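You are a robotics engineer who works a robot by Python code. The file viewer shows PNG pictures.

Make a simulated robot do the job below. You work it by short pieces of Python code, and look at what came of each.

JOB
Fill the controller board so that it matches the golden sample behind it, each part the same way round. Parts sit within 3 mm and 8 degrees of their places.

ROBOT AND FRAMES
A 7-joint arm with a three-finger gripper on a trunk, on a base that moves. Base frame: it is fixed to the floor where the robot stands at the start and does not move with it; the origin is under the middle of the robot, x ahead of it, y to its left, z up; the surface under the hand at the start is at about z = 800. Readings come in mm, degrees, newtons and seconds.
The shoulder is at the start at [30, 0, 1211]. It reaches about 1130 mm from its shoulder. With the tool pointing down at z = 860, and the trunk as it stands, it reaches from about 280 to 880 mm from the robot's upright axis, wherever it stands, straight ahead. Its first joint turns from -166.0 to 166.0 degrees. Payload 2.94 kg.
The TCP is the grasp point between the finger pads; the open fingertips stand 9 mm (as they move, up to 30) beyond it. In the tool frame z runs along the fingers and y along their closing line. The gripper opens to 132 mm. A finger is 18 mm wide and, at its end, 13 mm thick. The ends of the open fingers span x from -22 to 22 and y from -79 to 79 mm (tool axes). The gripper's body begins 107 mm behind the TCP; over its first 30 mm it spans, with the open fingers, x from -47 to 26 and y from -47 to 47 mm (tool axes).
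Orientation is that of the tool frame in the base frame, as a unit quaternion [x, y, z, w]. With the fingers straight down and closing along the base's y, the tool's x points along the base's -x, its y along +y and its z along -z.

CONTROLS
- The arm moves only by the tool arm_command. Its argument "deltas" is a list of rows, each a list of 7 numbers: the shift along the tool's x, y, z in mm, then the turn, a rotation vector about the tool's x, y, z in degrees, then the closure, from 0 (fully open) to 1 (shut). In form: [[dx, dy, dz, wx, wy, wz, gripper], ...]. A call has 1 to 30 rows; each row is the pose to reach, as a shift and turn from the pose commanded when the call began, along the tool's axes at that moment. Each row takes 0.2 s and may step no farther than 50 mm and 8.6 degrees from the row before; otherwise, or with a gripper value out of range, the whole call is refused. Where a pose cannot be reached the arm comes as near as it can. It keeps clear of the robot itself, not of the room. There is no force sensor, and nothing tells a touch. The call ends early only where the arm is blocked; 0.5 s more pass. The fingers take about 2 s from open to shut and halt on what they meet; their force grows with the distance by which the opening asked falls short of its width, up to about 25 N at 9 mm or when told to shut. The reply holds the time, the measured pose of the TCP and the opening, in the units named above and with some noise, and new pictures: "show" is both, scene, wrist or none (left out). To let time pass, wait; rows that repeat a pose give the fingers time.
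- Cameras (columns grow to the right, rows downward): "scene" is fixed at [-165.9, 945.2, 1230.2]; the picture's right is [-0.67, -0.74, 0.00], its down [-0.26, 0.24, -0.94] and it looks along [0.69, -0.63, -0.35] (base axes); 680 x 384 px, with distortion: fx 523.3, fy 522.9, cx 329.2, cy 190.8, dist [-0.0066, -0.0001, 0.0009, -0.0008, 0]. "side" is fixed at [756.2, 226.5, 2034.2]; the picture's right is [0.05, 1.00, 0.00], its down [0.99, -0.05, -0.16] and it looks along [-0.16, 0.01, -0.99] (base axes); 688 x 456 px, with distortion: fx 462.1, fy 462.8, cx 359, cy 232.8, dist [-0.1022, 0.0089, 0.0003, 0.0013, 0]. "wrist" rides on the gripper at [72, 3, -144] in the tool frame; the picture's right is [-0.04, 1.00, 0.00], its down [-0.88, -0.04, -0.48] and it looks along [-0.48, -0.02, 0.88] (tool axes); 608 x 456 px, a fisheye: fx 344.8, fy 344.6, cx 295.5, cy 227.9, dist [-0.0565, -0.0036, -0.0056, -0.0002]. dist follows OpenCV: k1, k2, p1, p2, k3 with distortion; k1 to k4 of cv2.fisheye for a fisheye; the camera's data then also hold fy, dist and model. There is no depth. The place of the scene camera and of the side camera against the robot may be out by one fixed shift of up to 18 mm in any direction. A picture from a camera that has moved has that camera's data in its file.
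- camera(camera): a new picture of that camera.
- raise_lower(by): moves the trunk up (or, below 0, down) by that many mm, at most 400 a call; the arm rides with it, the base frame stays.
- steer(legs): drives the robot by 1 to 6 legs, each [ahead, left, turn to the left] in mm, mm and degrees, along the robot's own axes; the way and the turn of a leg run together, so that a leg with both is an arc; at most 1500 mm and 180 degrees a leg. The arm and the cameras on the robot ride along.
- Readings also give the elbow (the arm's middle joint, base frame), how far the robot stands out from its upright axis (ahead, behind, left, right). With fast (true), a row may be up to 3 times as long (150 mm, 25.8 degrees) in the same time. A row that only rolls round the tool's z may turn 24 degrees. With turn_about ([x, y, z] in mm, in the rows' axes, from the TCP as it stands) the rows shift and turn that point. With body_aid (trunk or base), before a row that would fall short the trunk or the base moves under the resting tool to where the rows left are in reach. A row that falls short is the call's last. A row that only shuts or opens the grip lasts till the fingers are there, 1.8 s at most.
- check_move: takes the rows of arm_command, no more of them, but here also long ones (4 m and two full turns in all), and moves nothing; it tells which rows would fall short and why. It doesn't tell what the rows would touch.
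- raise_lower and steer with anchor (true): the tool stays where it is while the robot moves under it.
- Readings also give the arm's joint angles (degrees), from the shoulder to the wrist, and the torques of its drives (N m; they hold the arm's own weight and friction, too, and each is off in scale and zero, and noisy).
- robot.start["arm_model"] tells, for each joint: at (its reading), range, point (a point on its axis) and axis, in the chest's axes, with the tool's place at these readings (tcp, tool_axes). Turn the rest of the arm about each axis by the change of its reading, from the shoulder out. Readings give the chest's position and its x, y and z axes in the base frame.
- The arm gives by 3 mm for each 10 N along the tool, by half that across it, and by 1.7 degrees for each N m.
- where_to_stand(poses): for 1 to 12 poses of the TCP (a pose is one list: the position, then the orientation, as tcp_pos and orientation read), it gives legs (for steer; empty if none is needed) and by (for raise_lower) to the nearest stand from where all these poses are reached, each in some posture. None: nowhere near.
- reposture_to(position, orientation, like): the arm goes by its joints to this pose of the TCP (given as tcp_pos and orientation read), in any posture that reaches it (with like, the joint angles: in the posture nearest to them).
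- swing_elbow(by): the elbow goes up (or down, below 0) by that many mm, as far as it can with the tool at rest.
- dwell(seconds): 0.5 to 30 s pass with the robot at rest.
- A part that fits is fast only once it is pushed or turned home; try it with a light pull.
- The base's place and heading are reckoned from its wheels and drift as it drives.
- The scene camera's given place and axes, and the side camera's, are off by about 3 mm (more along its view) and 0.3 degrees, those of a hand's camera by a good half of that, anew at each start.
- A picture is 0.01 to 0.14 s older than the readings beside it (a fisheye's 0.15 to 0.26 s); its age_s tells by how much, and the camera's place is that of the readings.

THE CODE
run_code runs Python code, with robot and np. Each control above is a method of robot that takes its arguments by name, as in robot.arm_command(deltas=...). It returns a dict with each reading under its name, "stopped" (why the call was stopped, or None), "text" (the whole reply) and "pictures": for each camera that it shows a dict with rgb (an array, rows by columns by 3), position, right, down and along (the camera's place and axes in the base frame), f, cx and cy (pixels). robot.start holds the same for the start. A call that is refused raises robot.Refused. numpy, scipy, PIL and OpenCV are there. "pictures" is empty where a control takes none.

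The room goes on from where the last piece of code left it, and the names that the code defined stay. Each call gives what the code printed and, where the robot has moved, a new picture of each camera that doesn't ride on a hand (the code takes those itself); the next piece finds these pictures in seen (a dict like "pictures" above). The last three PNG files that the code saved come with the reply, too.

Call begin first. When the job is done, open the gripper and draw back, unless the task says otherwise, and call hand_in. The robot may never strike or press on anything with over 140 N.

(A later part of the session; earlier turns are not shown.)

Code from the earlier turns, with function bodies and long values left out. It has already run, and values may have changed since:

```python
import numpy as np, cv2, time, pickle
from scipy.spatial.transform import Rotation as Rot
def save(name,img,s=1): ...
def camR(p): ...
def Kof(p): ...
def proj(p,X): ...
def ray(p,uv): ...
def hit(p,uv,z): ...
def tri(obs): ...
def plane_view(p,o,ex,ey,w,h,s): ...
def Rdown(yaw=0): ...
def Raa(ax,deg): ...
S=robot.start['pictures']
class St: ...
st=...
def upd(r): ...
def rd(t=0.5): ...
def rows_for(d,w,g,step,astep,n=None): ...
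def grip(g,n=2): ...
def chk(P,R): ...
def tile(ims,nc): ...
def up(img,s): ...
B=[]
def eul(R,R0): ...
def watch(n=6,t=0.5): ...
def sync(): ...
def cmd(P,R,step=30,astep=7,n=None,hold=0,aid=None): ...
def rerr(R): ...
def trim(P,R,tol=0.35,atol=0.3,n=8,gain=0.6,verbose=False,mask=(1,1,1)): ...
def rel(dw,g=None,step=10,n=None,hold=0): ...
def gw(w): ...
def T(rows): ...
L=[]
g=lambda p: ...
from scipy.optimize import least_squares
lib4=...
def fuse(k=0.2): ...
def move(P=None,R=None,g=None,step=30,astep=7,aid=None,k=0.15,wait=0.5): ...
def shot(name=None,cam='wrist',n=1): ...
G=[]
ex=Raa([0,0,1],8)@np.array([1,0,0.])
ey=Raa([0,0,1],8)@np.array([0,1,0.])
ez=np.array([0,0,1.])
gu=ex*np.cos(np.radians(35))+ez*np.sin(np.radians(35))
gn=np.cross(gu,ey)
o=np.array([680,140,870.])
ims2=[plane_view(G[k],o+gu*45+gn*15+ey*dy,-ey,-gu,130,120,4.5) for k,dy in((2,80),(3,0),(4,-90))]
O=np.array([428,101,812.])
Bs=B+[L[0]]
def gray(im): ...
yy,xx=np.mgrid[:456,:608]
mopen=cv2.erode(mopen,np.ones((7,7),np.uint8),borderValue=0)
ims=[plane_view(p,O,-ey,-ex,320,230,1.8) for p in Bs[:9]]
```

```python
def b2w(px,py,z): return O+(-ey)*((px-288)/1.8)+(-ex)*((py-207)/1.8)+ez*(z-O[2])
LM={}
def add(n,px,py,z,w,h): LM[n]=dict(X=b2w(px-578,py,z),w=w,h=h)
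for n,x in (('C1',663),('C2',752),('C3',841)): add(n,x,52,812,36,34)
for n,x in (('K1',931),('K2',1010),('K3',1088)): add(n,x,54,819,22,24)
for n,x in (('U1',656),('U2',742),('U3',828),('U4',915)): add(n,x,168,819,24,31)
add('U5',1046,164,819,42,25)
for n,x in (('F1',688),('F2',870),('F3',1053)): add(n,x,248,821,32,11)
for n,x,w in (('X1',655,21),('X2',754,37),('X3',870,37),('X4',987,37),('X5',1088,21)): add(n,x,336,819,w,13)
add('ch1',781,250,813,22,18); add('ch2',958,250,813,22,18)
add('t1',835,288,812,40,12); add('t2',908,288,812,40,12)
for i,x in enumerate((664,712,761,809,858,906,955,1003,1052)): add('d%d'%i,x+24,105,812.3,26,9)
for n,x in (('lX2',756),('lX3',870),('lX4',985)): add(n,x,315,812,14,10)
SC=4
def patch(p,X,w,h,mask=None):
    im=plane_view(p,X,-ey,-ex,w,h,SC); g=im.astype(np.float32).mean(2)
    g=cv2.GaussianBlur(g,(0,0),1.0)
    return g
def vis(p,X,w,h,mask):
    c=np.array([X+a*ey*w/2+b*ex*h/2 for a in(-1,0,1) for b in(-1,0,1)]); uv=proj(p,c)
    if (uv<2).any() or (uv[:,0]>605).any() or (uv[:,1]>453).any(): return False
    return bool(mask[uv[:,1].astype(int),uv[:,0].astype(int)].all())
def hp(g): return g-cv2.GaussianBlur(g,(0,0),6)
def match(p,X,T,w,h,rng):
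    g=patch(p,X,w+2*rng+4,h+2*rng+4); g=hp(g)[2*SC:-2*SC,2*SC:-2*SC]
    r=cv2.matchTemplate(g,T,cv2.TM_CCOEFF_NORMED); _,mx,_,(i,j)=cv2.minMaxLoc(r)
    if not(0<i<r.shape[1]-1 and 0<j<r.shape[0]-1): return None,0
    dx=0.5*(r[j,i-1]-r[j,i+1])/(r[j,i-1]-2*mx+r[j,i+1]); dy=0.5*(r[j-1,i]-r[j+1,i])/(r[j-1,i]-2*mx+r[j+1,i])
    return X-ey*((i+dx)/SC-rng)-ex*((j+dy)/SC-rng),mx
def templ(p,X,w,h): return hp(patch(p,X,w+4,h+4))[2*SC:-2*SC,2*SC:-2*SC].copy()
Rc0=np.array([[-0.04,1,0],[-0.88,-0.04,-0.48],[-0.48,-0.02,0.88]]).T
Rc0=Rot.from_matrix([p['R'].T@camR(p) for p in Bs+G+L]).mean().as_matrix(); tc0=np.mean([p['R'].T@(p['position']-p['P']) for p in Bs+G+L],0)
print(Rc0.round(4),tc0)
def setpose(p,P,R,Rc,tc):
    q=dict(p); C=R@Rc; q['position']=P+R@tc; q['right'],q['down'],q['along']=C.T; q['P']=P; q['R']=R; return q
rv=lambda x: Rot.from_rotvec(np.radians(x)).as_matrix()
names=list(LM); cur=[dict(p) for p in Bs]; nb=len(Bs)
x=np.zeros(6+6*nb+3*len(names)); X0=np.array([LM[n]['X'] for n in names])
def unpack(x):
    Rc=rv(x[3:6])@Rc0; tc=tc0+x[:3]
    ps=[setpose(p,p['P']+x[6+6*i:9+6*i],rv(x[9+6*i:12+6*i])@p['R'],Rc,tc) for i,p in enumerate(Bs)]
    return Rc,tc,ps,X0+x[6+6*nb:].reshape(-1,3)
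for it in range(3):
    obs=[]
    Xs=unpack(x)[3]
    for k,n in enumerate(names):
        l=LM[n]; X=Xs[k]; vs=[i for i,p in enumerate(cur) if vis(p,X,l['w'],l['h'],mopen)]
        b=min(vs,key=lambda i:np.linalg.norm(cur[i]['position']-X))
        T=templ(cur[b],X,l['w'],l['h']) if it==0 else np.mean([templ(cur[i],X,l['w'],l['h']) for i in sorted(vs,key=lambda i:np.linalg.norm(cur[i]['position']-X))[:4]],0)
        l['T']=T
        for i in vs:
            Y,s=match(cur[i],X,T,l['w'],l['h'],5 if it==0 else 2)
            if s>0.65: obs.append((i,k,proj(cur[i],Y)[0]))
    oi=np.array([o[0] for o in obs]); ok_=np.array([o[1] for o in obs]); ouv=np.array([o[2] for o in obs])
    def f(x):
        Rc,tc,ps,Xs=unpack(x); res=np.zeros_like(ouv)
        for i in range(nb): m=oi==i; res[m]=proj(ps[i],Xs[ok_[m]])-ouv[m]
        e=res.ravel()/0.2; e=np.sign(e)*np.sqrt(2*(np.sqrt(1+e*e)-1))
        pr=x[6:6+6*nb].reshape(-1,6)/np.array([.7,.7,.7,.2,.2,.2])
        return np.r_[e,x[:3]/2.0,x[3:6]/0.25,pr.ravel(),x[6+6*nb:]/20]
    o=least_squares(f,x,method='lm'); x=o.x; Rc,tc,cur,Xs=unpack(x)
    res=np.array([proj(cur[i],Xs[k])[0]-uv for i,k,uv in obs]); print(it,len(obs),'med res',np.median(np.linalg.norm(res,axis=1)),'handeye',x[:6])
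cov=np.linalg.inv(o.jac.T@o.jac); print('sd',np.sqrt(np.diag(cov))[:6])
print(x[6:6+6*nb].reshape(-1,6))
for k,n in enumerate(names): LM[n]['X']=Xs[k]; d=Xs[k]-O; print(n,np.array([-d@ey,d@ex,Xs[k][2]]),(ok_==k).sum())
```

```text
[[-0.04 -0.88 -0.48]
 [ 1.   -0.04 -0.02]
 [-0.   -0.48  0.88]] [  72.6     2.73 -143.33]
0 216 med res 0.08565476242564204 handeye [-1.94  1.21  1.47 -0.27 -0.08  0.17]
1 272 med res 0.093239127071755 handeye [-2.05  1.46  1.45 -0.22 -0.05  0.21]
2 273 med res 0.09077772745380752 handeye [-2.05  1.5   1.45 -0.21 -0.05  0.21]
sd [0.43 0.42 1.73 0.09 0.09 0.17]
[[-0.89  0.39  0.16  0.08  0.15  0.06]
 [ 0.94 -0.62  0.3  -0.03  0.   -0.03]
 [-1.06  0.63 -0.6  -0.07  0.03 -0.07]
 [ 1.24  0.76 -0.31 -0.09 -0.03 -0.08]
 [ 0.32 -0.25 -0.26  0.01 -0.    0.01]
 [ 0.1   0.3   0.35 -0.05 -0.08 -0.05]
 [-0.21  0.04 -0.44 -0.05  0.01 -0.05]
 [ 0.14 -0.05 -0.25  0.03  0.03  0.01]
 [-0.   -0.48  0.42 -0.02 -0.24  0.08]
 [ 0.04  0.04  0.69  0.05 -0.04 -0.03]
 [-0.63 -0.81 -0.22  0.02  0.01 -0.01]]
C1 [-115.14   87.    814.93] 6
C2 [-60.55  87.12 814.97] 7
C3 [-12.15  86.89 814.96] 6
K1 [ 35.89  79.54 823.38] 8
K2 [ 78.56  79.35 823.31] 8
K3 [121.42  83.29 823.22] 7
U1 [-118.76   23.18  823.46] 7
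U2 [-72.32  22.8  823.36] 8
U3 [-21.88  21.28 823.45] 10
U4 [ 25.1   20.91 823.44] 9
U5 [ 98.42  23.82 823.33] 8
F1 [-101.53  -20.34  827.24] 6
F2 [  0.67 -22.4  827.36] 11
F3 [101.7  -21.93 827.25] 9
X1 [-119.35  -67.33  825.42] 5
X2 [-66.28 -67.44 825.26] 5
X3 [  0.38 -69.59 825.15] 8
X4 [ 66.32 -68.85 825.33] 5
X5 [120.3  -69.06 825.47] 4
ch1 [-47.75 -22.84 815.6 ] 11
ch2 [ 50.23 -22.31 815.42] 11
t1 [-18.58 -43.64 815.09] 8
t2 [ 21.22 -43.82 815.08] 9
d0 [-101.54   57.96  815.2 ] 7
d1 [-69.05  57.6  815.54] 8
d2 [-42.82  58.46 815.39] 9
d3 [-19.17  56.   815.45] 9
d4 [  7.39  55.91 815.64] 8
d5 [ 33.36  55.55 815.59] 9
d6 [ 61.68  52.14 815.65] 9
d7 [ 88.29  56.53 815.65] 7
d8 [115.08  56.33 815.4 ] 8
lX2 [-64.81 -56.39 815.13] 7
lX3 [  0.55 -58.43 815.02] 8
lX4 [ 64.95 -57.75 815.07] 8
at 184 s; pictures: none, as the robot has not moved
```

```python
RC,TC=Rc.copy(),tc.copy(); Bcur=cur
SK={}
ims=[]
for n in names[:19]:
    l=LM[n]; X=l['X'].copy(); w,h=l['w'],l['h']
    vs=sorted([i for i,p in enumerate(Bcur) if vis(p,X,w,h,mopen)],key=lambda i:np.linalg.norm(Bcur[i]['position']-X))[:5]
    def avg(X,w,h,s): return np.mean([plane_view(Bcur[i],X,-ey,-ex,w,h,s).astype(np.float32) for i in vs],0)
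    sz={'C':(16,10),'K':(22,22),'U':(22,30),'F':(30,10),'X':(36,12)}[n[0]]
    if n=='U5': sz=(40,24)
    if n in('X1','X5'): sz=(20,12)
    for it in range(3):
        s=8; g=avg(X,sz[0]+14,sz[1]+14,s).mean(2); g=g-cv2.GaussianBlur(g,(0,0),10)
        T=g[7*s:-7*s,7*s:-7*s]
        Tf=T[::-1,::-1] if n[0]!='K' else T[:,::-1]
        r=cv2.matchTemplate(g,Tf.copy(),cv2.TM_CCOEFF_NORMED)
        if n[0]=='C' and it==0:
            g2=avg(X,46,46,s).mean(2); g2=g2-cv2.GaussianBlur(g2,(0,0),10); r=cv2.matchTemplate(g2,g2[7*s:-7*s,7*s:-7*s][::-1,::-1].copy(),cv2.TM_CCOEFF_NORMED)
        _,mx,_,(i,j)=cv2.minMaxLoc(r)
        X=X-ey*((i-7*s-1)/s/2)-ex*((j-7*s-(n[0]!='K'))/s/2)*(n[0]!='K')
    SK[n]=X; d=X-O; print(n,np.array([-d@ey,d@ex,X[2]]),round(mx,2))
    im=avg(X,52,40,6).astype(np.uint8)
    for k in range(-25,26,5):
        cv2.line(im,(156+k*6,0),(156+k*6,8 if k else 20),(255,255,0),1); cv2.line(im,(0,120+k*6),(8 if k else 20,120+k*6),(255,255,0),1)
    cv2.circle(im,(156,120),1,(255,0,0),-1); cv2.putText(im,n,(10,230),0,0.6,(255,255,0),1); ims.append(im)
save('a.png',tile(ims,5))
```

```text
C1 [-111.83   86.5   814.93] 0.98
C2 [-63.36  86.37 814.97] 0.96
C3 [-15.02  86.08 814.96] 0.88
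K1 [ 33.21  79.54 823.38] 0.98
K2 [ 75.5   79.35 823.31] 0.98
K3 [117.79  83.29 823.22] 0.96
U1 [-121.57   21.93  823.46] 0.88
U2 [-75.26  21.8  823.36] 0.93
U3 [-21.31  21.59 823.45] 0.96
U4 [ 24.97  21.41 823.44] 0.98
U5 [ 95.29  23.26 823.33] 0.99
F1 [-104.16  -22.41  827.24] 0.68
F2 [  0.67 -22.77 827.36] 0.99
F3 [105.27 -23.06 827.25] 0.71
X1 [-116.1   -68.65  825.42] 0.95
X2 [-61.84 -68.82 825.26] 0.98
X3 [  0.5  -68.97 825.15] 0.99
X4 [ 62.82 -69.17 825.33] 0.98
X5 [116.99 -69.31 825.47] 0.95
at 184 s; pictures: a.png
```

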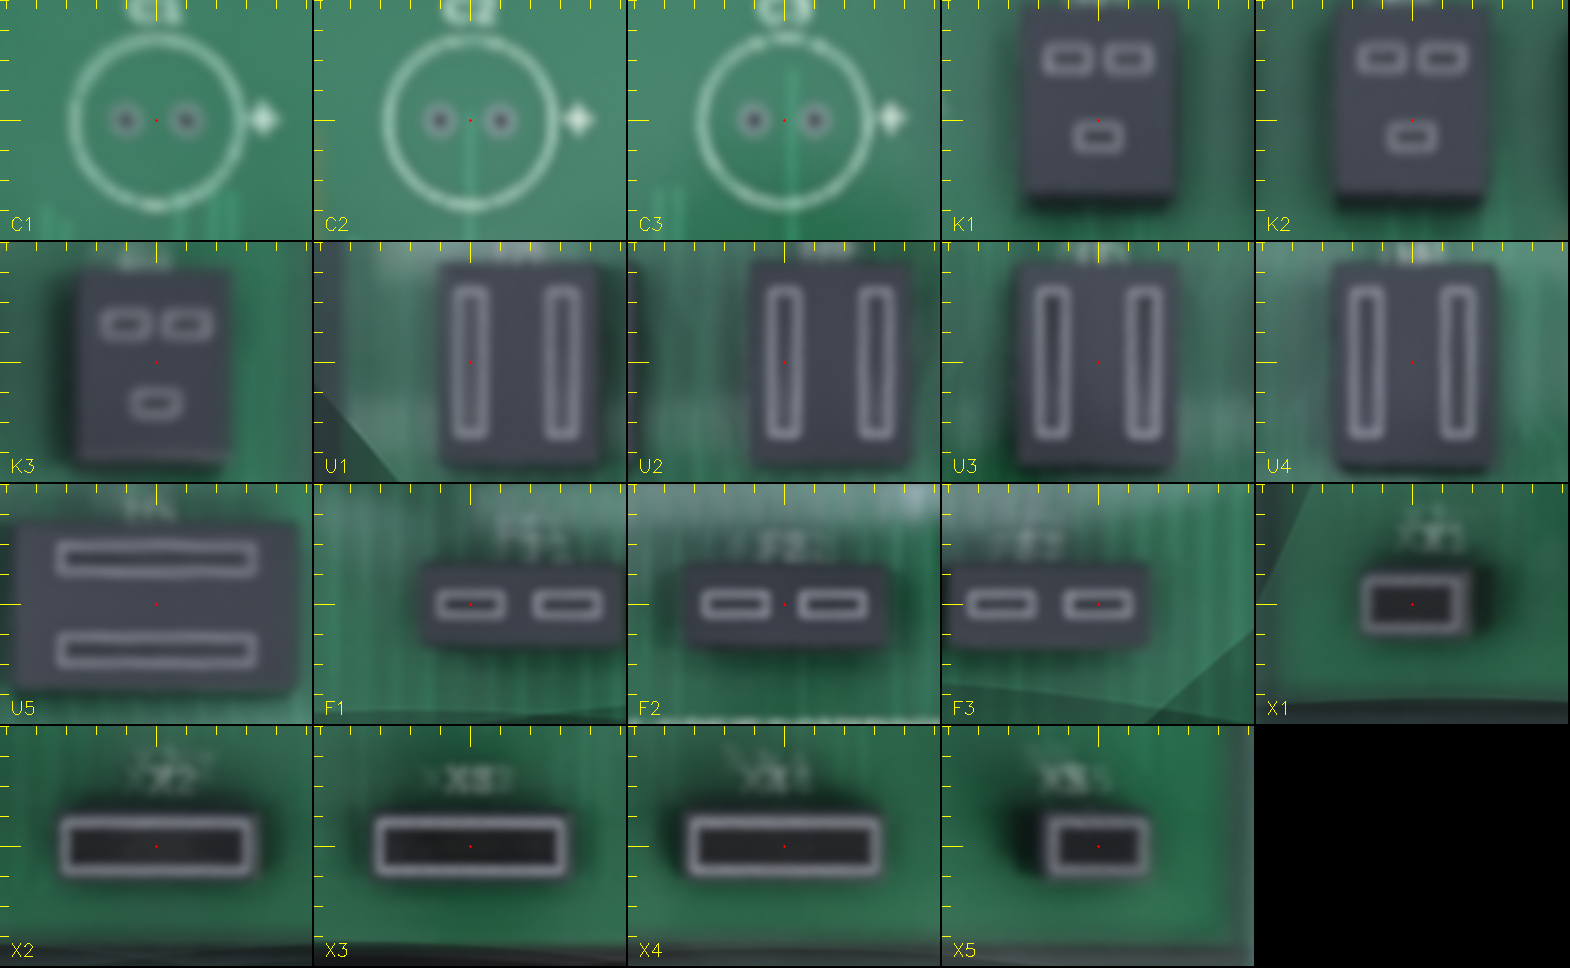

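```python
SK['U1']=SK['U1']-ey*7.65; SK['U2']=SK['U2']-ey*7.65; SK['F1']=SK['F1']-ey*8.05; SK['F3']=SK['F3']+ey*8.05
SK['K1']=SK['K1']+ex*3.7; SK['K2']=SK['K2']+ex*3.8; SK['K3']=SK['K3']-ex*0.3
BY=7.84
side=dict(fR=(486,150),cpu=(520,161),fG=(509,188),g6a=(530,202),kOa=(411,226),fY=(378,235),w6=(417,256),uPa=(480,253),kB=(410,288),cK=(533,283),g3=(227,165),cBa=(153,180),uRa=(105,200),cBb=(115,245),o3=(148,260),g6b=(133,289),kOb=(168,286),uPb=(196,276),uRb=(245,269))
PT={n:hit(S['side'],uv,818)[0] for n,uv in side.items()}
for n in PT: print(n,PT[n],round(np.hypot(*PT[n][:2])))
def cal(p,src='mix'):
    """picture with the calibrated mount and the best tool pose"""
    if 'Pc' in p and src=='mix':
        P=0.5*(p['P']+p['Pc']); R=Rot.from_matrix([p['R'],p['Rc']]).mean().as_matrix()
    else: P,R=p['P'],p['R']
    return setpose(p,P,R,RC,TC)
def look(n,yaw,z=875,back=25,nn=2,X=None):
    X=PT[n] if X is None else X; R=Rdown(yaw)
    move([*(X[:2]-R[:2,0]*back),z],R)
    p=cal(shot(n=nn)); VW.setdefault(n,[]).append(p); return p
VW={}
move([480,0,930],Rdown(0))
for n,yaw in (('uRb',-30),('g3',0),('cBa',-20),('uRa',-30),('cBb',-30),('o3',-30),('g6b',-30),('kOb',-30),('uPb',-30)):
    look(n,yaw,z=885 if n!='uRb' else 900,back=25 if n!='uRb' else -25)
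ims=[]
for n in VW:
    im=plane_view(VW[n][0],PT[n],-ey,-ex,90,90,4); cv2.putText(im,n,(5,20),0,0.7,(255,255,0),2); ims.append(im)
save('a.png',tile(ims,5))
```

```text
fR [340.18 600.01 818.  ] 690
cpu [375.7  692.73 818.  ] 788
fG [451.45 652.98 818.  ] 794
g6a [493.19 707.41 818.  ] 862
kOa [543.97 376.24 818.  ] 661
fY [563.98 286.62 818.  ] 633
w6 [625.21 386.76 818.  ] 735
uPa [625.73 555.73 818.  ] 837
kB [708.4 362.7 818. ] 796
cK [713.05 691.68 818.  ] 993
g3 [ 348.11 -119.3   818.  ] 368
cBa [ 378.79 -329.92  818.  ] 502
uRa [ 428.04 -469.05  818.  ] 635
cBb [ 556.59 -433.77  818.  ] 706
o3 [ 601.98 -337.7   818.  ] 690
g6b [ 678.55 -378.6   818.  ] 777
kOb [ 674.22 -280.57  818.  ] 730
uPb [ 650.71 -203.57  818.  ] 682
uRb [637.86 -70.63 818.  ] 642
at 207 s; pictures: scene, side, a.png
```

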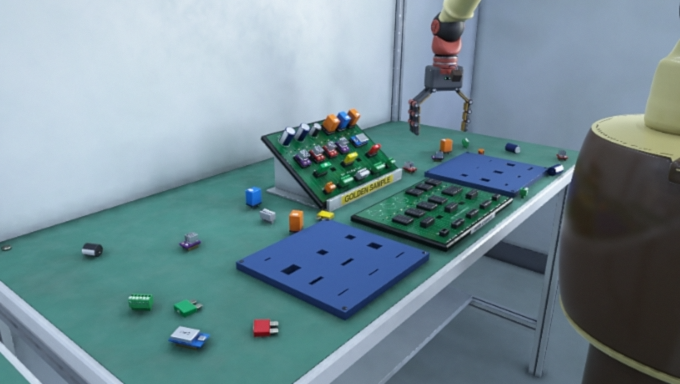

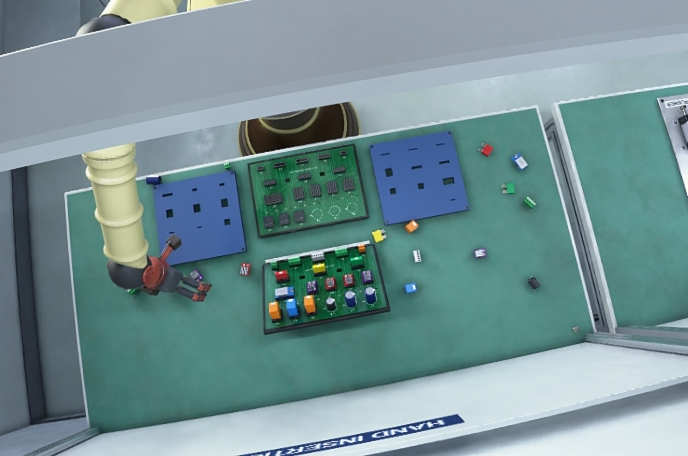

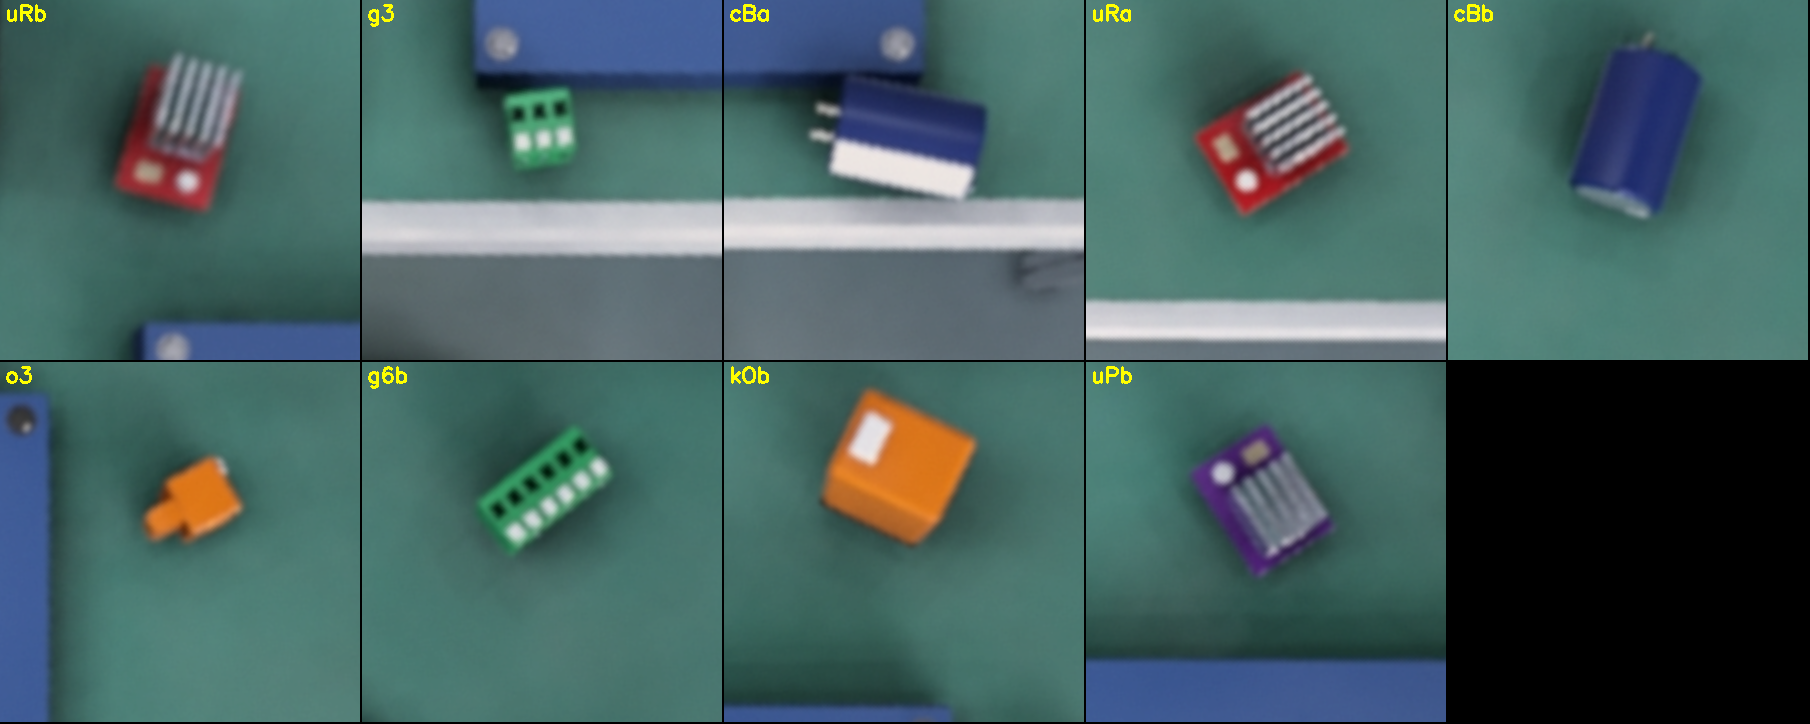

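```python
move([500,-200,930],Rdown(8)); VW['trR']=[cal(shot(n=2))]
move([500,-100,930],Rdown(-20)); VW['trR'].append(cal(shot(n=2)))
move([480,250,930],Rdown(8))
nl=[]
for n,yaw,z,back in (('fY',60,900,0),('kOa',30,890,25),('w6',60,885,25),('kB',60,900,25),('uPa',45,885,0),('fG',55,880,25),('g6a',55,885,-10),('cpu',60,885,25),('fR',60,880,25)):
    look(n,yaw,z=z,back=back); nl.append(n)
move([450,400,930],Rdown(8)); VW['trL']=[cal(shot(n=2))]
move([450,480,930],Rdown(40)); VW['trL'].append(cal(shot(n=2)))
ims=[]
for n in nl:
    im=plane_view(VW[n][0],PT[n],-ey,-ex,90,90,4); cv2.putText(im,n,(5,20),0,0.7,(255,255,0),2); ims.append(im)
im=plane_view(VW['uPa'][0],PT['cK'],-ey,-ex,90,90,4); ims.append(im)
save('a.png',tile(ims,5))
save('b.png',tile([plane_view(VW['trL'][0],O+ey*290,-ey,-ex,280,280,2.5),plane_view(VW['trR'][0],O-ey*290,-ey,-ex,280,280,2.5)],2))
```

```text
at 240 s; pictures: scene, side, a.png, b.png
```

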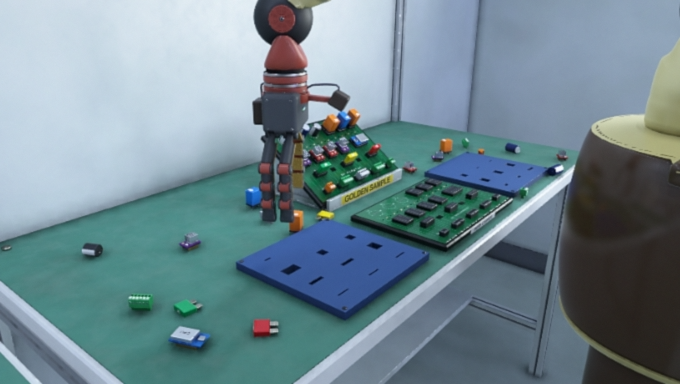

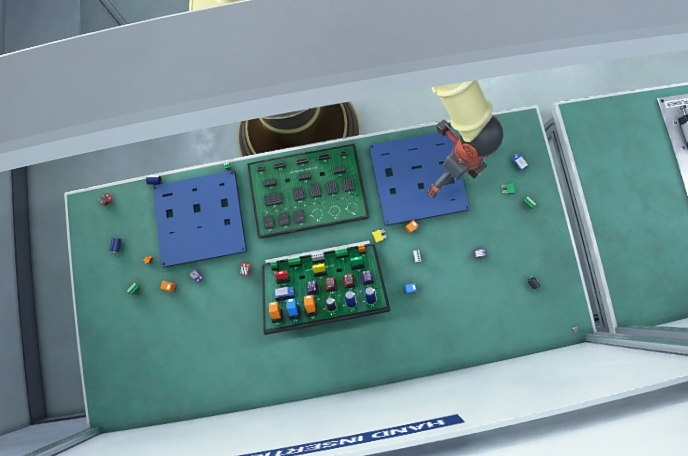

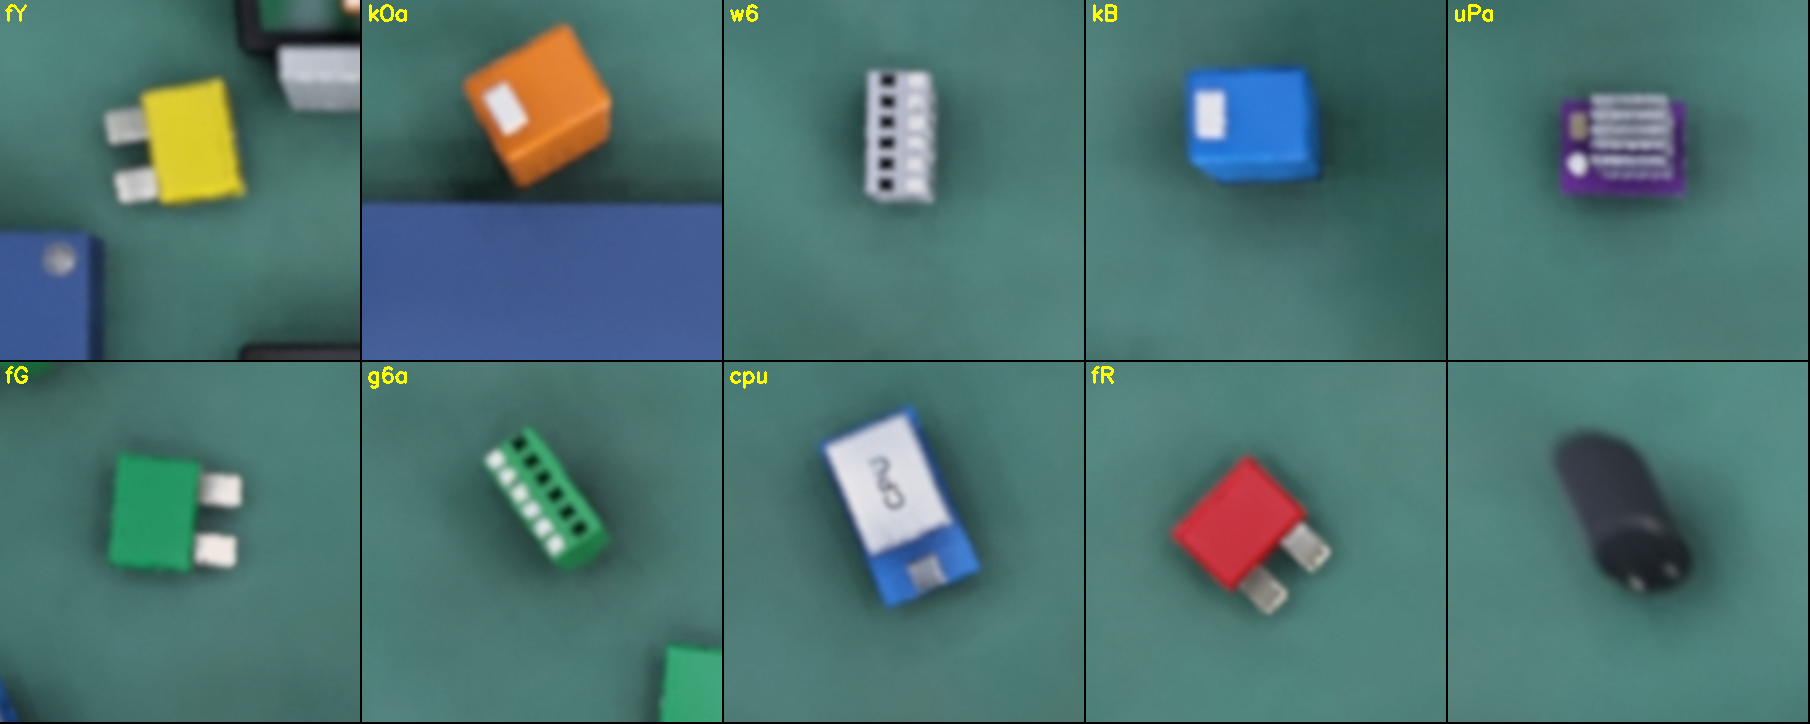

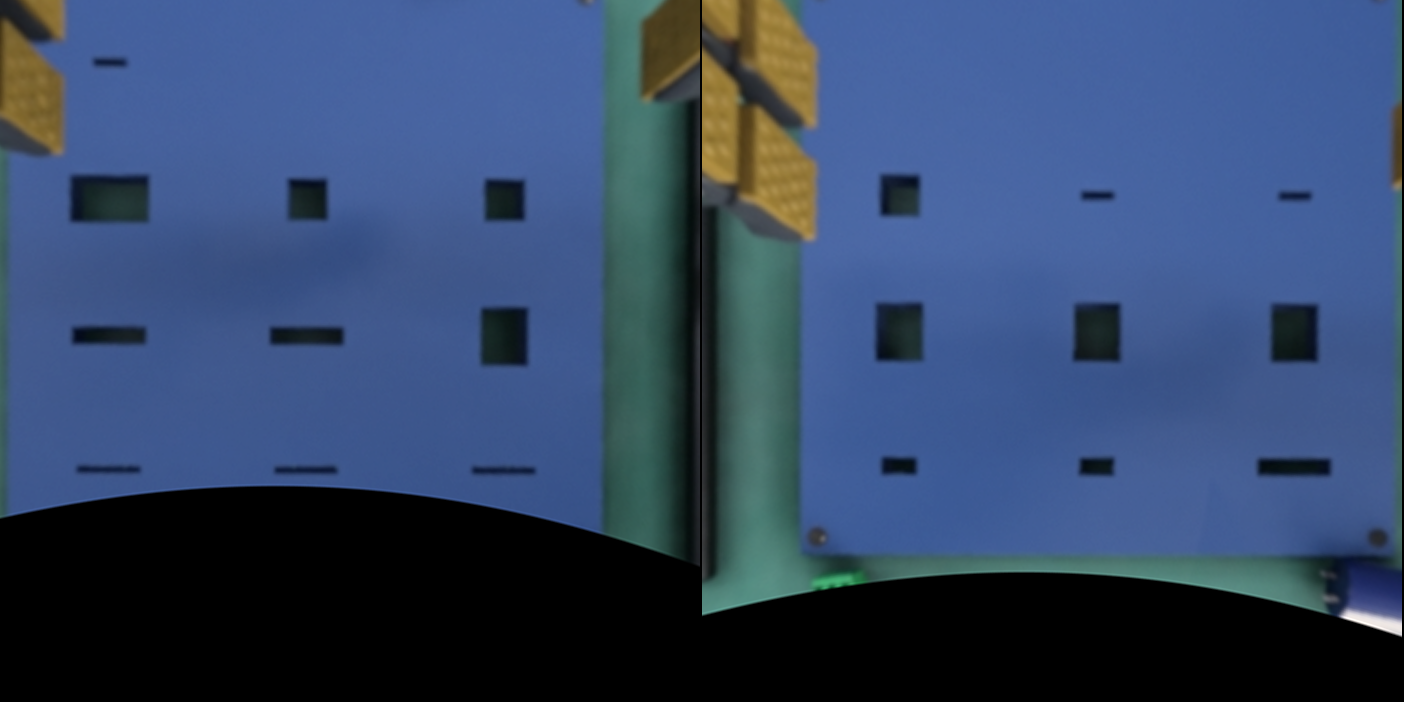

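```python
lib5 = r'''
AM=robot.start['arm_model']
def fk(q,r=None):
    r=r or st.r
    Rm=np.eye(3); t=np.zeros(3); pts=[]; axs=[]
    for i in range(7):
        a=np.array(AM['axis'][i]); p=np.array(AM['point'][i]); pts.append(Rm@p+t); axs.append(Rm@a)
        Ri=Raa(a,q[i]-AM['at'][i]); t=t+Rm@(p-Ri@p); Rm=Rm@Ri
    C=np.array(r['chest axes']).T; c=np.array(r['chest position'])
    return C@(Rm@np.array(AM['tcp'])+t)+c, C@Rm@np.array(AM['tool_axes']).T, np.array(pts)@C.T+c, np.array(axs)@C.T
def tipz(w): return 30-55.5+np.sqrt(55.5**2-((w-45)/2)**2)
def taus(n=2):
    T=[]
    for i in range(n): rd(0.5); T.append(st.tau)
    return np.mean(T,0)
def force(dt,X):
    """force on the tool at X from a change of the drive torques"""
    P,R,pts,axs=fk(st.q); J=np.cross(axs,(X-pts)/1000.); W=1/np.array([.4,.6,.5,.3,.1,.1,.1])
    return np.linalg.lstsq(-J*W[:,None],dt*W,rcond=None)[0]
def tipP(P=None,R=None,w=None):
    P=st.Pc if P is None else P; R=st.Rc if R is None else R
    return P+R[:,2]*tipz(st.w if w is None else w)
def probe(dist,step=1.0,fmax=8,d=(0,0,-1),verbose=True,pre=2):
    """step along d until the force estimate against d passes fmax"""
    d=np.array(d,float); log=[]; base=[]
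    for i in range(int(round(dist/step))):
        rel(d*step); t=taus(2)
        if i<pre: base.append(t)
        F=force(t-np.mean(base,0),tipP()); lag=(st.Pc-st.P)@d; fz=fk(st.q)[0]
        log.append((st.Pc.copy(),st.P.copy(),F,fz))
        if verbose: print('cmd',st.Pc,'lag %.1f'%lag,'fk',fz-st.Pc,'F',F,'w',st.w)
        if -F@d>fmax or lag>fmax*0.3+2.5: break
    return log
'''
open('lib5.py','w').write(lib5); exec(lib5)
move([480,380,900],Rdown(8),g=gw(20)); move([480,380,856]); move([480,380,852]); print(st.w,tipz(st.w))
pT=cal(shot('tray_touch',n=2))
lg=probe(16)
rel([0,0,30],step=20)
move([560,500,880]); move([560,500,839]); 
lg=probe(16)
rel([0,0,50],step=20)
```

```text
20.7 28.653739483068016
cmd [479.87 380.03 851.15] lag 2.4 fk [-2.14 -0.92  4.73] F [0. 0. 0.] w 20.7
cmd [479.87 380.03 850.15] lag 0.2 fk [-3.33 -1.93  4.49] F [ 0.19 -0.1  -0.36] w 20.7
cmd [479.87 380.03 849.15] lag 0.2 fk [-2.34 -1.1   4.31] F [ 0.07 -0.31  0.54] w 20.7
cmd [479.87 380.03 848.15] lag 0.4 fk [-2.02 -0.73  4.72] F [-0.09  0.12  0.43] w 20.7
cmd [479.87 380.03 847.15] lag 0.1 fk [-3.22 -1.75  4.49] F [-0.12 -0.13  0.49] w 20.7
cmd [479.87 380.03 846.15] lag -0.4 fk [-2.34 -2.44  4.48] F [0.04 0.2  0.14] w 20.7
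cmd [479.87 380.03 845.15] lag 0.9 fk [-2.03 -2.08  4.88] F [-0.14 -0.17  0.18] w 20.7
cmd [479.87 380.03 844.15] lag 0.8 fk [-2.21 -2.24  4.27] F [ 0.23 -0.33  0.71] w 20.7
cmd [479.87 380.03 843.15] lag 0.9 fk [-1.58 -1.68  4.63] F [-0.05 -0.28  1.  ] w 20.7
cmd [479.87 380.03 842.15] lag 1.4 fk [-1.85 -2.27  4.74] F [-1.07 -1.05  2.97] w 20.5
cmd [479.87 380.03 841.15] lag 2.4 fk [-2.69 -2.7   3.8 ] F [-1.76 -1.73  5.38] w 20.5
cmd [479.87 380.03 840.15] lag 3.4 fk [-2.65 -1.67  6.49] F [-0.32 -3.58  7.26] w 19.8
cmd [479.87 380.03 839.15] lag 4.2 fk [-2.22 -1.25  7.48] F [-0.97 -4.05 10.57] w 20.3
cmd [560.06 499.93 837.9 ] lag -2.0 fk [-2.43 -1.36  2.4 ] F [0. 0. 0.] w 20.3
cmd [560.06 499.93 836.9 ] lag -1.1 fk [-2.58 -1.54  2.65] F [ 0.08  0.04 -0.29] w 20.3
cmd [560.06 499.93 835.9 ] lag 0.7 fk [-1.18 -1.96  2.96] F [-0.04  0.06 -0.08] w 20.3
cmd [560.06 499.93 834.9 ] lag -1.1 fk [-0.81 -1.61  2.95] F [-0.26 -0.17  0.41] w 20.3
cmd [560.06 499.93 833.9 ] lag -0.4 fk [-1.13 -1.92  3.  ] F [-0.04 -0.08  0.28] w 20.3
cmd [560.06 499.93 832.9 ] lag -0.7 fk [-1.43 -2.21  2.04] F [-0.02  0.05  0.02] w 20.3
cmd [560.06 499.93 831.9 ] lag -1.5 fk [-0.75 -1.57  3.04] F [-0.09  0.04 -0.18] w 20.3
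cmd [560.06 499.93 830.9 ] lag 0.4 fk [-1.61 -0.65  4.04] F [ 0.03 -0.01  0.21] w 20.3
cmd [560.06 499.93 829.9 ] lag -0.5 fk [-1.24 -0.3   3.63] F [0.24 0.07 0.16] w 20.3
cmd [560.06 499.93 828.9 ] lag 0.2 fk [-0.74 -0.28  4.84] F [0.74 0.46 2.42] w 20.1
cmd [560.06 499.93 827.9 ] lag 1.2 fk [-1.52 -0.88  5.33] F [0.89 0.61 3.16] w 20.1
cmd [560.06 499.93 826.9 ] lag 2.2 fk [-2.41 -0.33  4.8 ] F [0.34 0.24 5.73] w 20.1
cmd [560.06 499.93 825.9 ] lag 3.1 fk [-4.55  0.11  7.66] F [-2.2  -1.47  7.91] w 19.9
cmd [560.06 499.93 824.9 ] lag 4.1 fk [-4.4   0.26  9.37] F [-1.67 -0.79 10.25] w 19.9
at 290 s; pictures: scene, side
```

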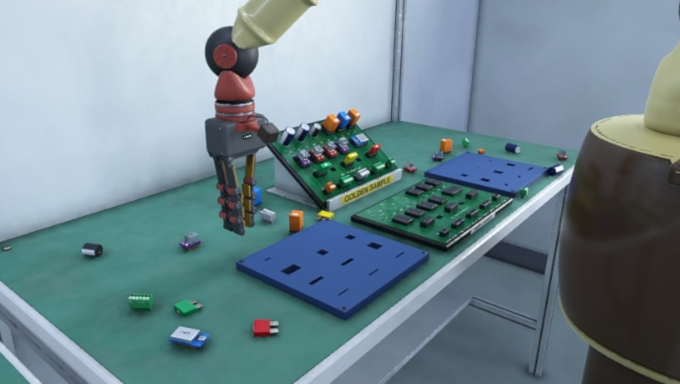

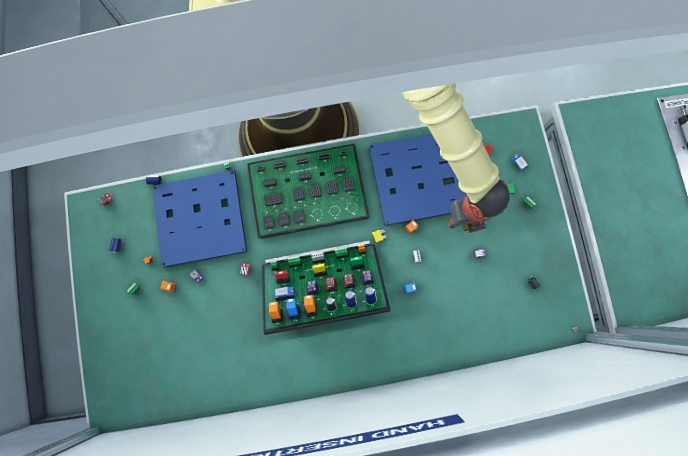

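```python
move([480,250,930],Rdown(8),g=0); move([520,-150,930],Rdown(8))
def vview(p,X,size,s=6,upv=(0,0,1)):
    """undistorted close view aimed at X, world-up upward"""
    d=X-p['position']; d=d/np.linalg.norm(d); r=np.cross(d,np.array(upv,float))
    if np.linalg.norm(r)<0.05: r=-p['right']
    r/=np.linalg.norm(r); dn=np.cross(d,r)
    return plane_view(p,X,r,dn,size[0],size[1],s),(X.copy(),r,dn,size,s)
def lookfrom(n,yaw,z=865,back=30,X=None,nn=3):
    return look(n,yaw,z=z,back=back,X=X,nn=nn)
VW['uPb']=[]
for yaw,back in ((38,45),(38,-70),(-52,45),(-52,-70)):
    lookfrom('uPb',yaw,back=back)
save('a.png',tile([vview(p,PT['uPb']-[0,0,5],(60,60),7)[0] for p in VW['uPb']],4))
save('b.png',tile([plane_view(p,PT['uPb']-[0,0,6],-ey,-ex,60,60,7) for p in VW['uPb']],4))
```

```text
at 308 s; pictures: scene, side, a.png, b.png
```

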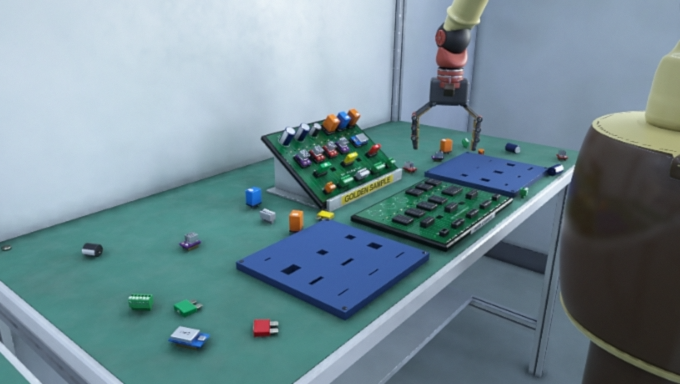

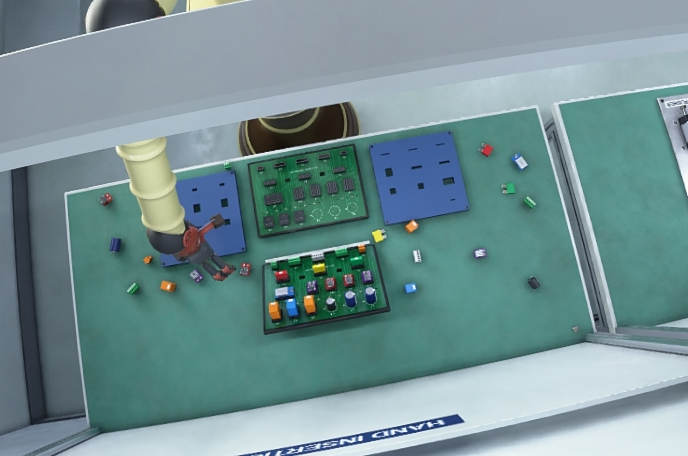

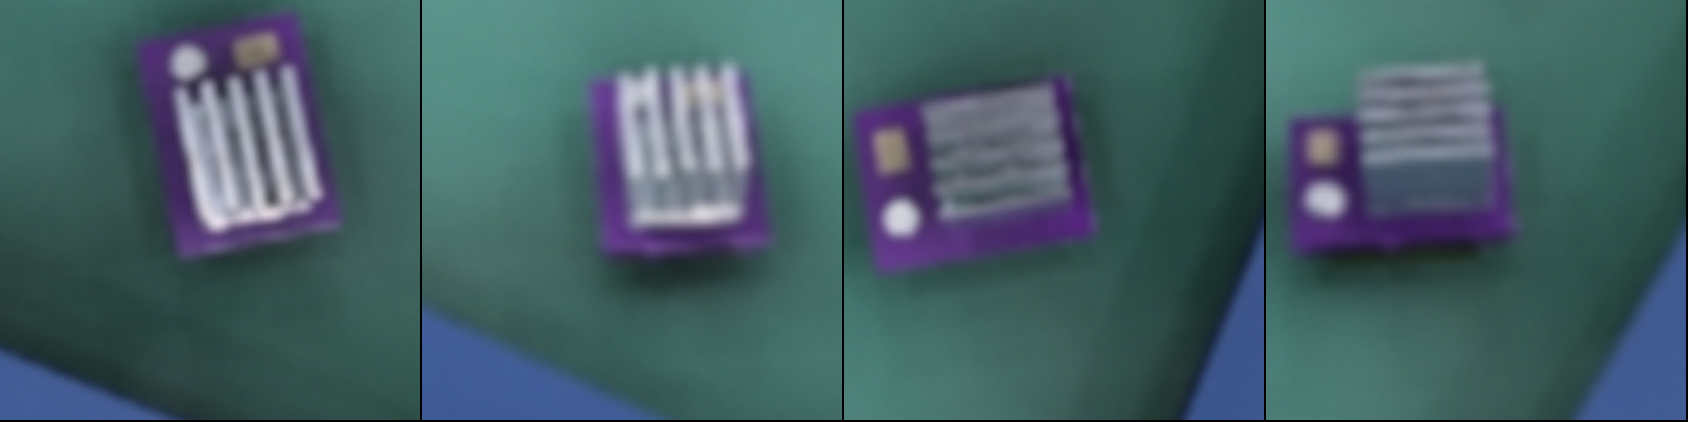

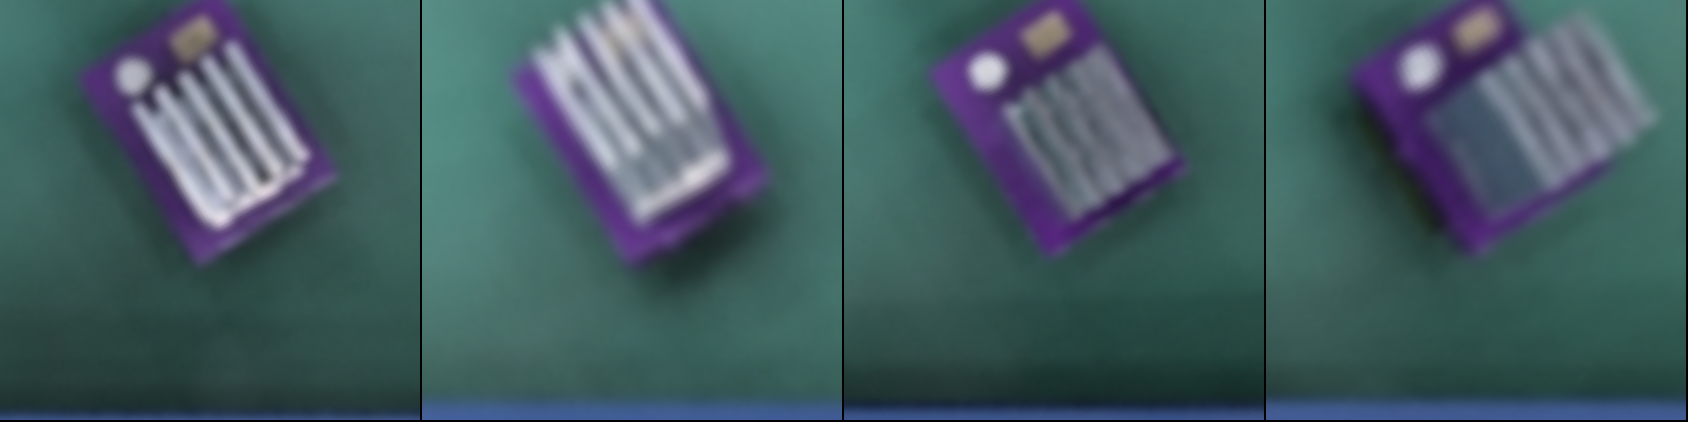

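```python
lib6 = r'''
from scipy.optimize import least_squares
from scipy.ndimage import map_coordinates
def rv(x): return Rot.from_rotvec(np.radians(x)).as_matrix()
def Rz(a): return Raa([0,0,1],a)
def box_edges(b):
    lo=np.array(b[0:6:2],float); hi=np.array(b[1:6:2],float); E=[]
    for ax in range(3):
        if hi[ax]-lo[ax]<0.3: continue
        o=[i for i in range(3) if i!=ax]
        for s0 in (0,1):
            for s1 in (0,1):
                if (s0==0 and hi[o[0]]-lo[o[0]]<0.3) or (s1==0 and hi[o[1]]-lo[o[1]]<0.3): continue
                a=lo.copy(); a[o[0]]=(lo,hi)[s0][o[0]]; a[o[1]]=(lo,hi)[s1][o[1]]; c=a.copy(); c[ax]=hi[ax]; E.append((a,c))
    return E
def occl(Xs,c,b,eps=0.15):
    lo=np.array(b[0:6:2],float)+eps; hi=np.array(b[1:6:2],float)-eps
    if (hi<=lo).any(): return np.zeros(len(Xs),bool)
    d=c-Xs; d=np.where(np.abs(d)<1e-9,1e-9,d); t0=(lo-Xs)/d; t1=(hi-Xs)/d
    tn=np.minimum(t0,t1).max(1); tf=np.maximum(t0,t1).min(1); return (tf>np.maximum(tn,0))&(tn<1)
def finger_boxes(w):
    t=tipz(w); h=w/2; m=0.8
    return [(-9-m,9+m,-h-15,-h+m,t-80,t+m),(4-m,22+m,h-m,h+15,t-80,t+m),(-22-m,-4+m,h-m,h+15,t-80,t+m),(-12,12,-h-20,-h+m,t-80,t-18),(-25,25,h-m,h+20,t-80,t-18)]
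def samples(boxes,ns=None,ds=1.5):
    Xs=[];Ds=[];N=[];k=0
    for b in boxes:
        if len(b)>6 and b[6]=='o': continue
        for a,c in box_edges(b):
            L=np.linalg.norm(c-a); n=ns[k] if ns else (int((L-2)/ds) if L>3 else 0); k+=1; N.append(n)
            for t in (np.arange(n)+.5)/max(n,1): Xs.append(a+(c-a)*(1/L+t*(1-2/L))); Ds.append((c-a)/L)
    return np.array(Xs),np.array(Ds),N
def visible(p,T,R,boxes,Xs):
    c=R.T@(p['position']-T); v=np.ones(len(Xs),bool)
    for b in boxes: v&=~occl(Xs,c,b)
    W=(Xs@R.T+T-p['P'])@p['R']; ct=p['R'].T@(p['position']-p['P'])
    for b in finger_boxes(p['w']): v&=~occl(W,ct,b)
    return v
def fit(ps,model,x0,free,iters=(4,3,2,1.5,1.5),prior=None,verbose=False):
    """model(x)->(T,R,boxes); x0 dict; free names"""
    x=dict(x0); ns=samples(model(x)[2])[2]
    ims=[cv2.GaussianBlur(p['rgb'].astype(np.float32),(0,0),0.6) for p in ps]
    for rng in iters:
        T,R,bx=model(x); Xs,Ds,_=samples(bx,ns); obs=[]
        for p,im in zip(ps,ims):
            idx=np.where(visible(p,T,R,bx,Xs))[0]
            W=Xs[idx]@R.T+T; uv=proj(p,W); t=proj(p,W+Ds[idx]@R.T*0.5)-uv; tl=np.linalg.norm(t,axis=1); t/=tl[:,None]; nrm=np.c_[-t[:,1],t[:,0]]
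            s=np.arange(-rng-0.5,rng+0.51,0.25); prof=0
            for o in (-0.7,0,0.7):
                q=uv[:,None]+t[:,None]*o+nrm[:,None]*s[None,:,None]
                prof=prof+np.stack([map_coordinates(im[...,c],[q[...,1],q[...,0]],order=3,mode='nearest') for c in range(3)],-1)/3
            g=np.linalg.norm(prof[:,2:]-prof[:,:-2],axis=2)*2; sm=s[1:-1]
            pk=np.zeros_like(g,bool); pk[:,1:-1]=(g[:,1:-1]>=g[:,:-2])&(g[:,1:-1]>=g[:,2:])&(g[:,1:-1]>7)
            sc=np.where(pk,np.sqrt(g)*np.exp(-0.5*(sm/(rng*0.7))**2),0); j=sc.argmax(1); ok=(sc.max(1)>0)&(tl>0.3)
            obs.append((idx[ok],(uv+nrm*sm[j][:,None])[ok],nrm[ok],np.sqrt(np.clip(g[np.arange(len(j)),j][ok]/25,0,1))))
        def f(v):
            y=dict(x); y.update(zip(free,v)); T,R,bx=model(y); Xs=samples(bx,ns)[0]; r=[]
            for p,(idx,uv,nrm,wt) in zip(ps,obs): r.append(((proj(p,Xs[idx]@R.T+T)-uv)*nrm).sum(1)*wt)
            r.append(np.array([(y[k]-x0[k])/(prior or {}).get(k,30)*0.5 for k in free])); return np.concatenate(r)
        o=least_squares(f,[x[k] for k in free],loss='soft_l1',f_scale=0.3,diff_step=None); x.update(zip(free,map(float,o.x)))
    x['_res']=float(np.median(np.abs(o.fun))); x['_n']=len(o.fun)
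    return x
def overlay(p,T,R,boxes,size=60,s=6,col=(255,255,0),cen=None,extra=None):
    b=np.array([b[:6] for b in boxes]); C=T+R@np.array([(b[:,0].min()+b[:,1].max())/2,(b[:,2].min()+b[:,3].max())/2,(b[:,4].min()+b[:,5].max())/2]) if cen is None else cen
    d=C-p['position']; D=np.linalg.norm(d); d/=D; r=-p['right']+d*(p['right']@d); r/=np.linalg.norm(r); dn=np.cross(d,r)
    im=plane_view(p,C,r,dn,size,size,s).copy()
    def px(W):
        v=W-p['position']; v=v*(D/(v@d))[:,None]+p['position']-C; return np.c_[v@r,v@dn]*s+size*s/2
    Xs=samples([b[:6] for b in boxes],ds=1.0)[0]; v=visible(p,T,R,boxes,Xs)
    for u in px(Xs[v]@R.T+T): cv2.circle(im,(int(round(u[0])),int(round(u[1]))),1 if s>7 else 0,col,-1); im[int(np.clip(u[1],0,im.shape[0]-2)):int(np.clip(u[1],0,im.shape[0]-2))+2,int(np.clip(u[0],0,im.shape[1]-2)):int(np.clip(u[0],0,im.shape[1]-2))+2]=col
    if extra is not None:
        for u in px(np.atleast_2d(extra)): cv2.circle(im,(int(round(u[0])),int(round(u[1]))),2,(255,0,0),-1)
    return im
def show(x): return {k:round(v,2) for k,v in x.items()}
'''
open('lib6.py','w').write(lib6); exec(lib6)
ZT=801.0
def drv(x):
    return np.array([x['x'],x['y'],ZT]),Rz(x['a']),[(-x['l']/2,x['l']/2,-x['w']/2,x['w']/2,x['h']-2,x['h']),(x['s0'],x['s1'],-x['sw']/2,x['sw']/2,x['h'],x['sh'])]
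c=PT['uPb']-ey*((210-210)/7)+ex*((210-125)/7)
x0=dict(x=c[0],y=c[1],a=8+33+180,l=32,w=23,h=10,s0=-6,s1=13,sw=17,sh=23)
x=fit(VW['uPb'],drv,x0,list(x0)); print(show(x))
save('a.png',tile([overlay(p,*drv(x),size=55,s=7) for p in VW['uPb']],4))
```

```text
{'x': 663.2, 'y': -202.17, 'a': 220.91, 'l': 32.44, 'w': 23.11, 'h': 11.3, 's0': -5.23, 's1': 13.02, 'sw': 15.67, 'sh': 24.44, '_res': 0.28, '_n': 583}
at 308 s; pictures: a.png
```

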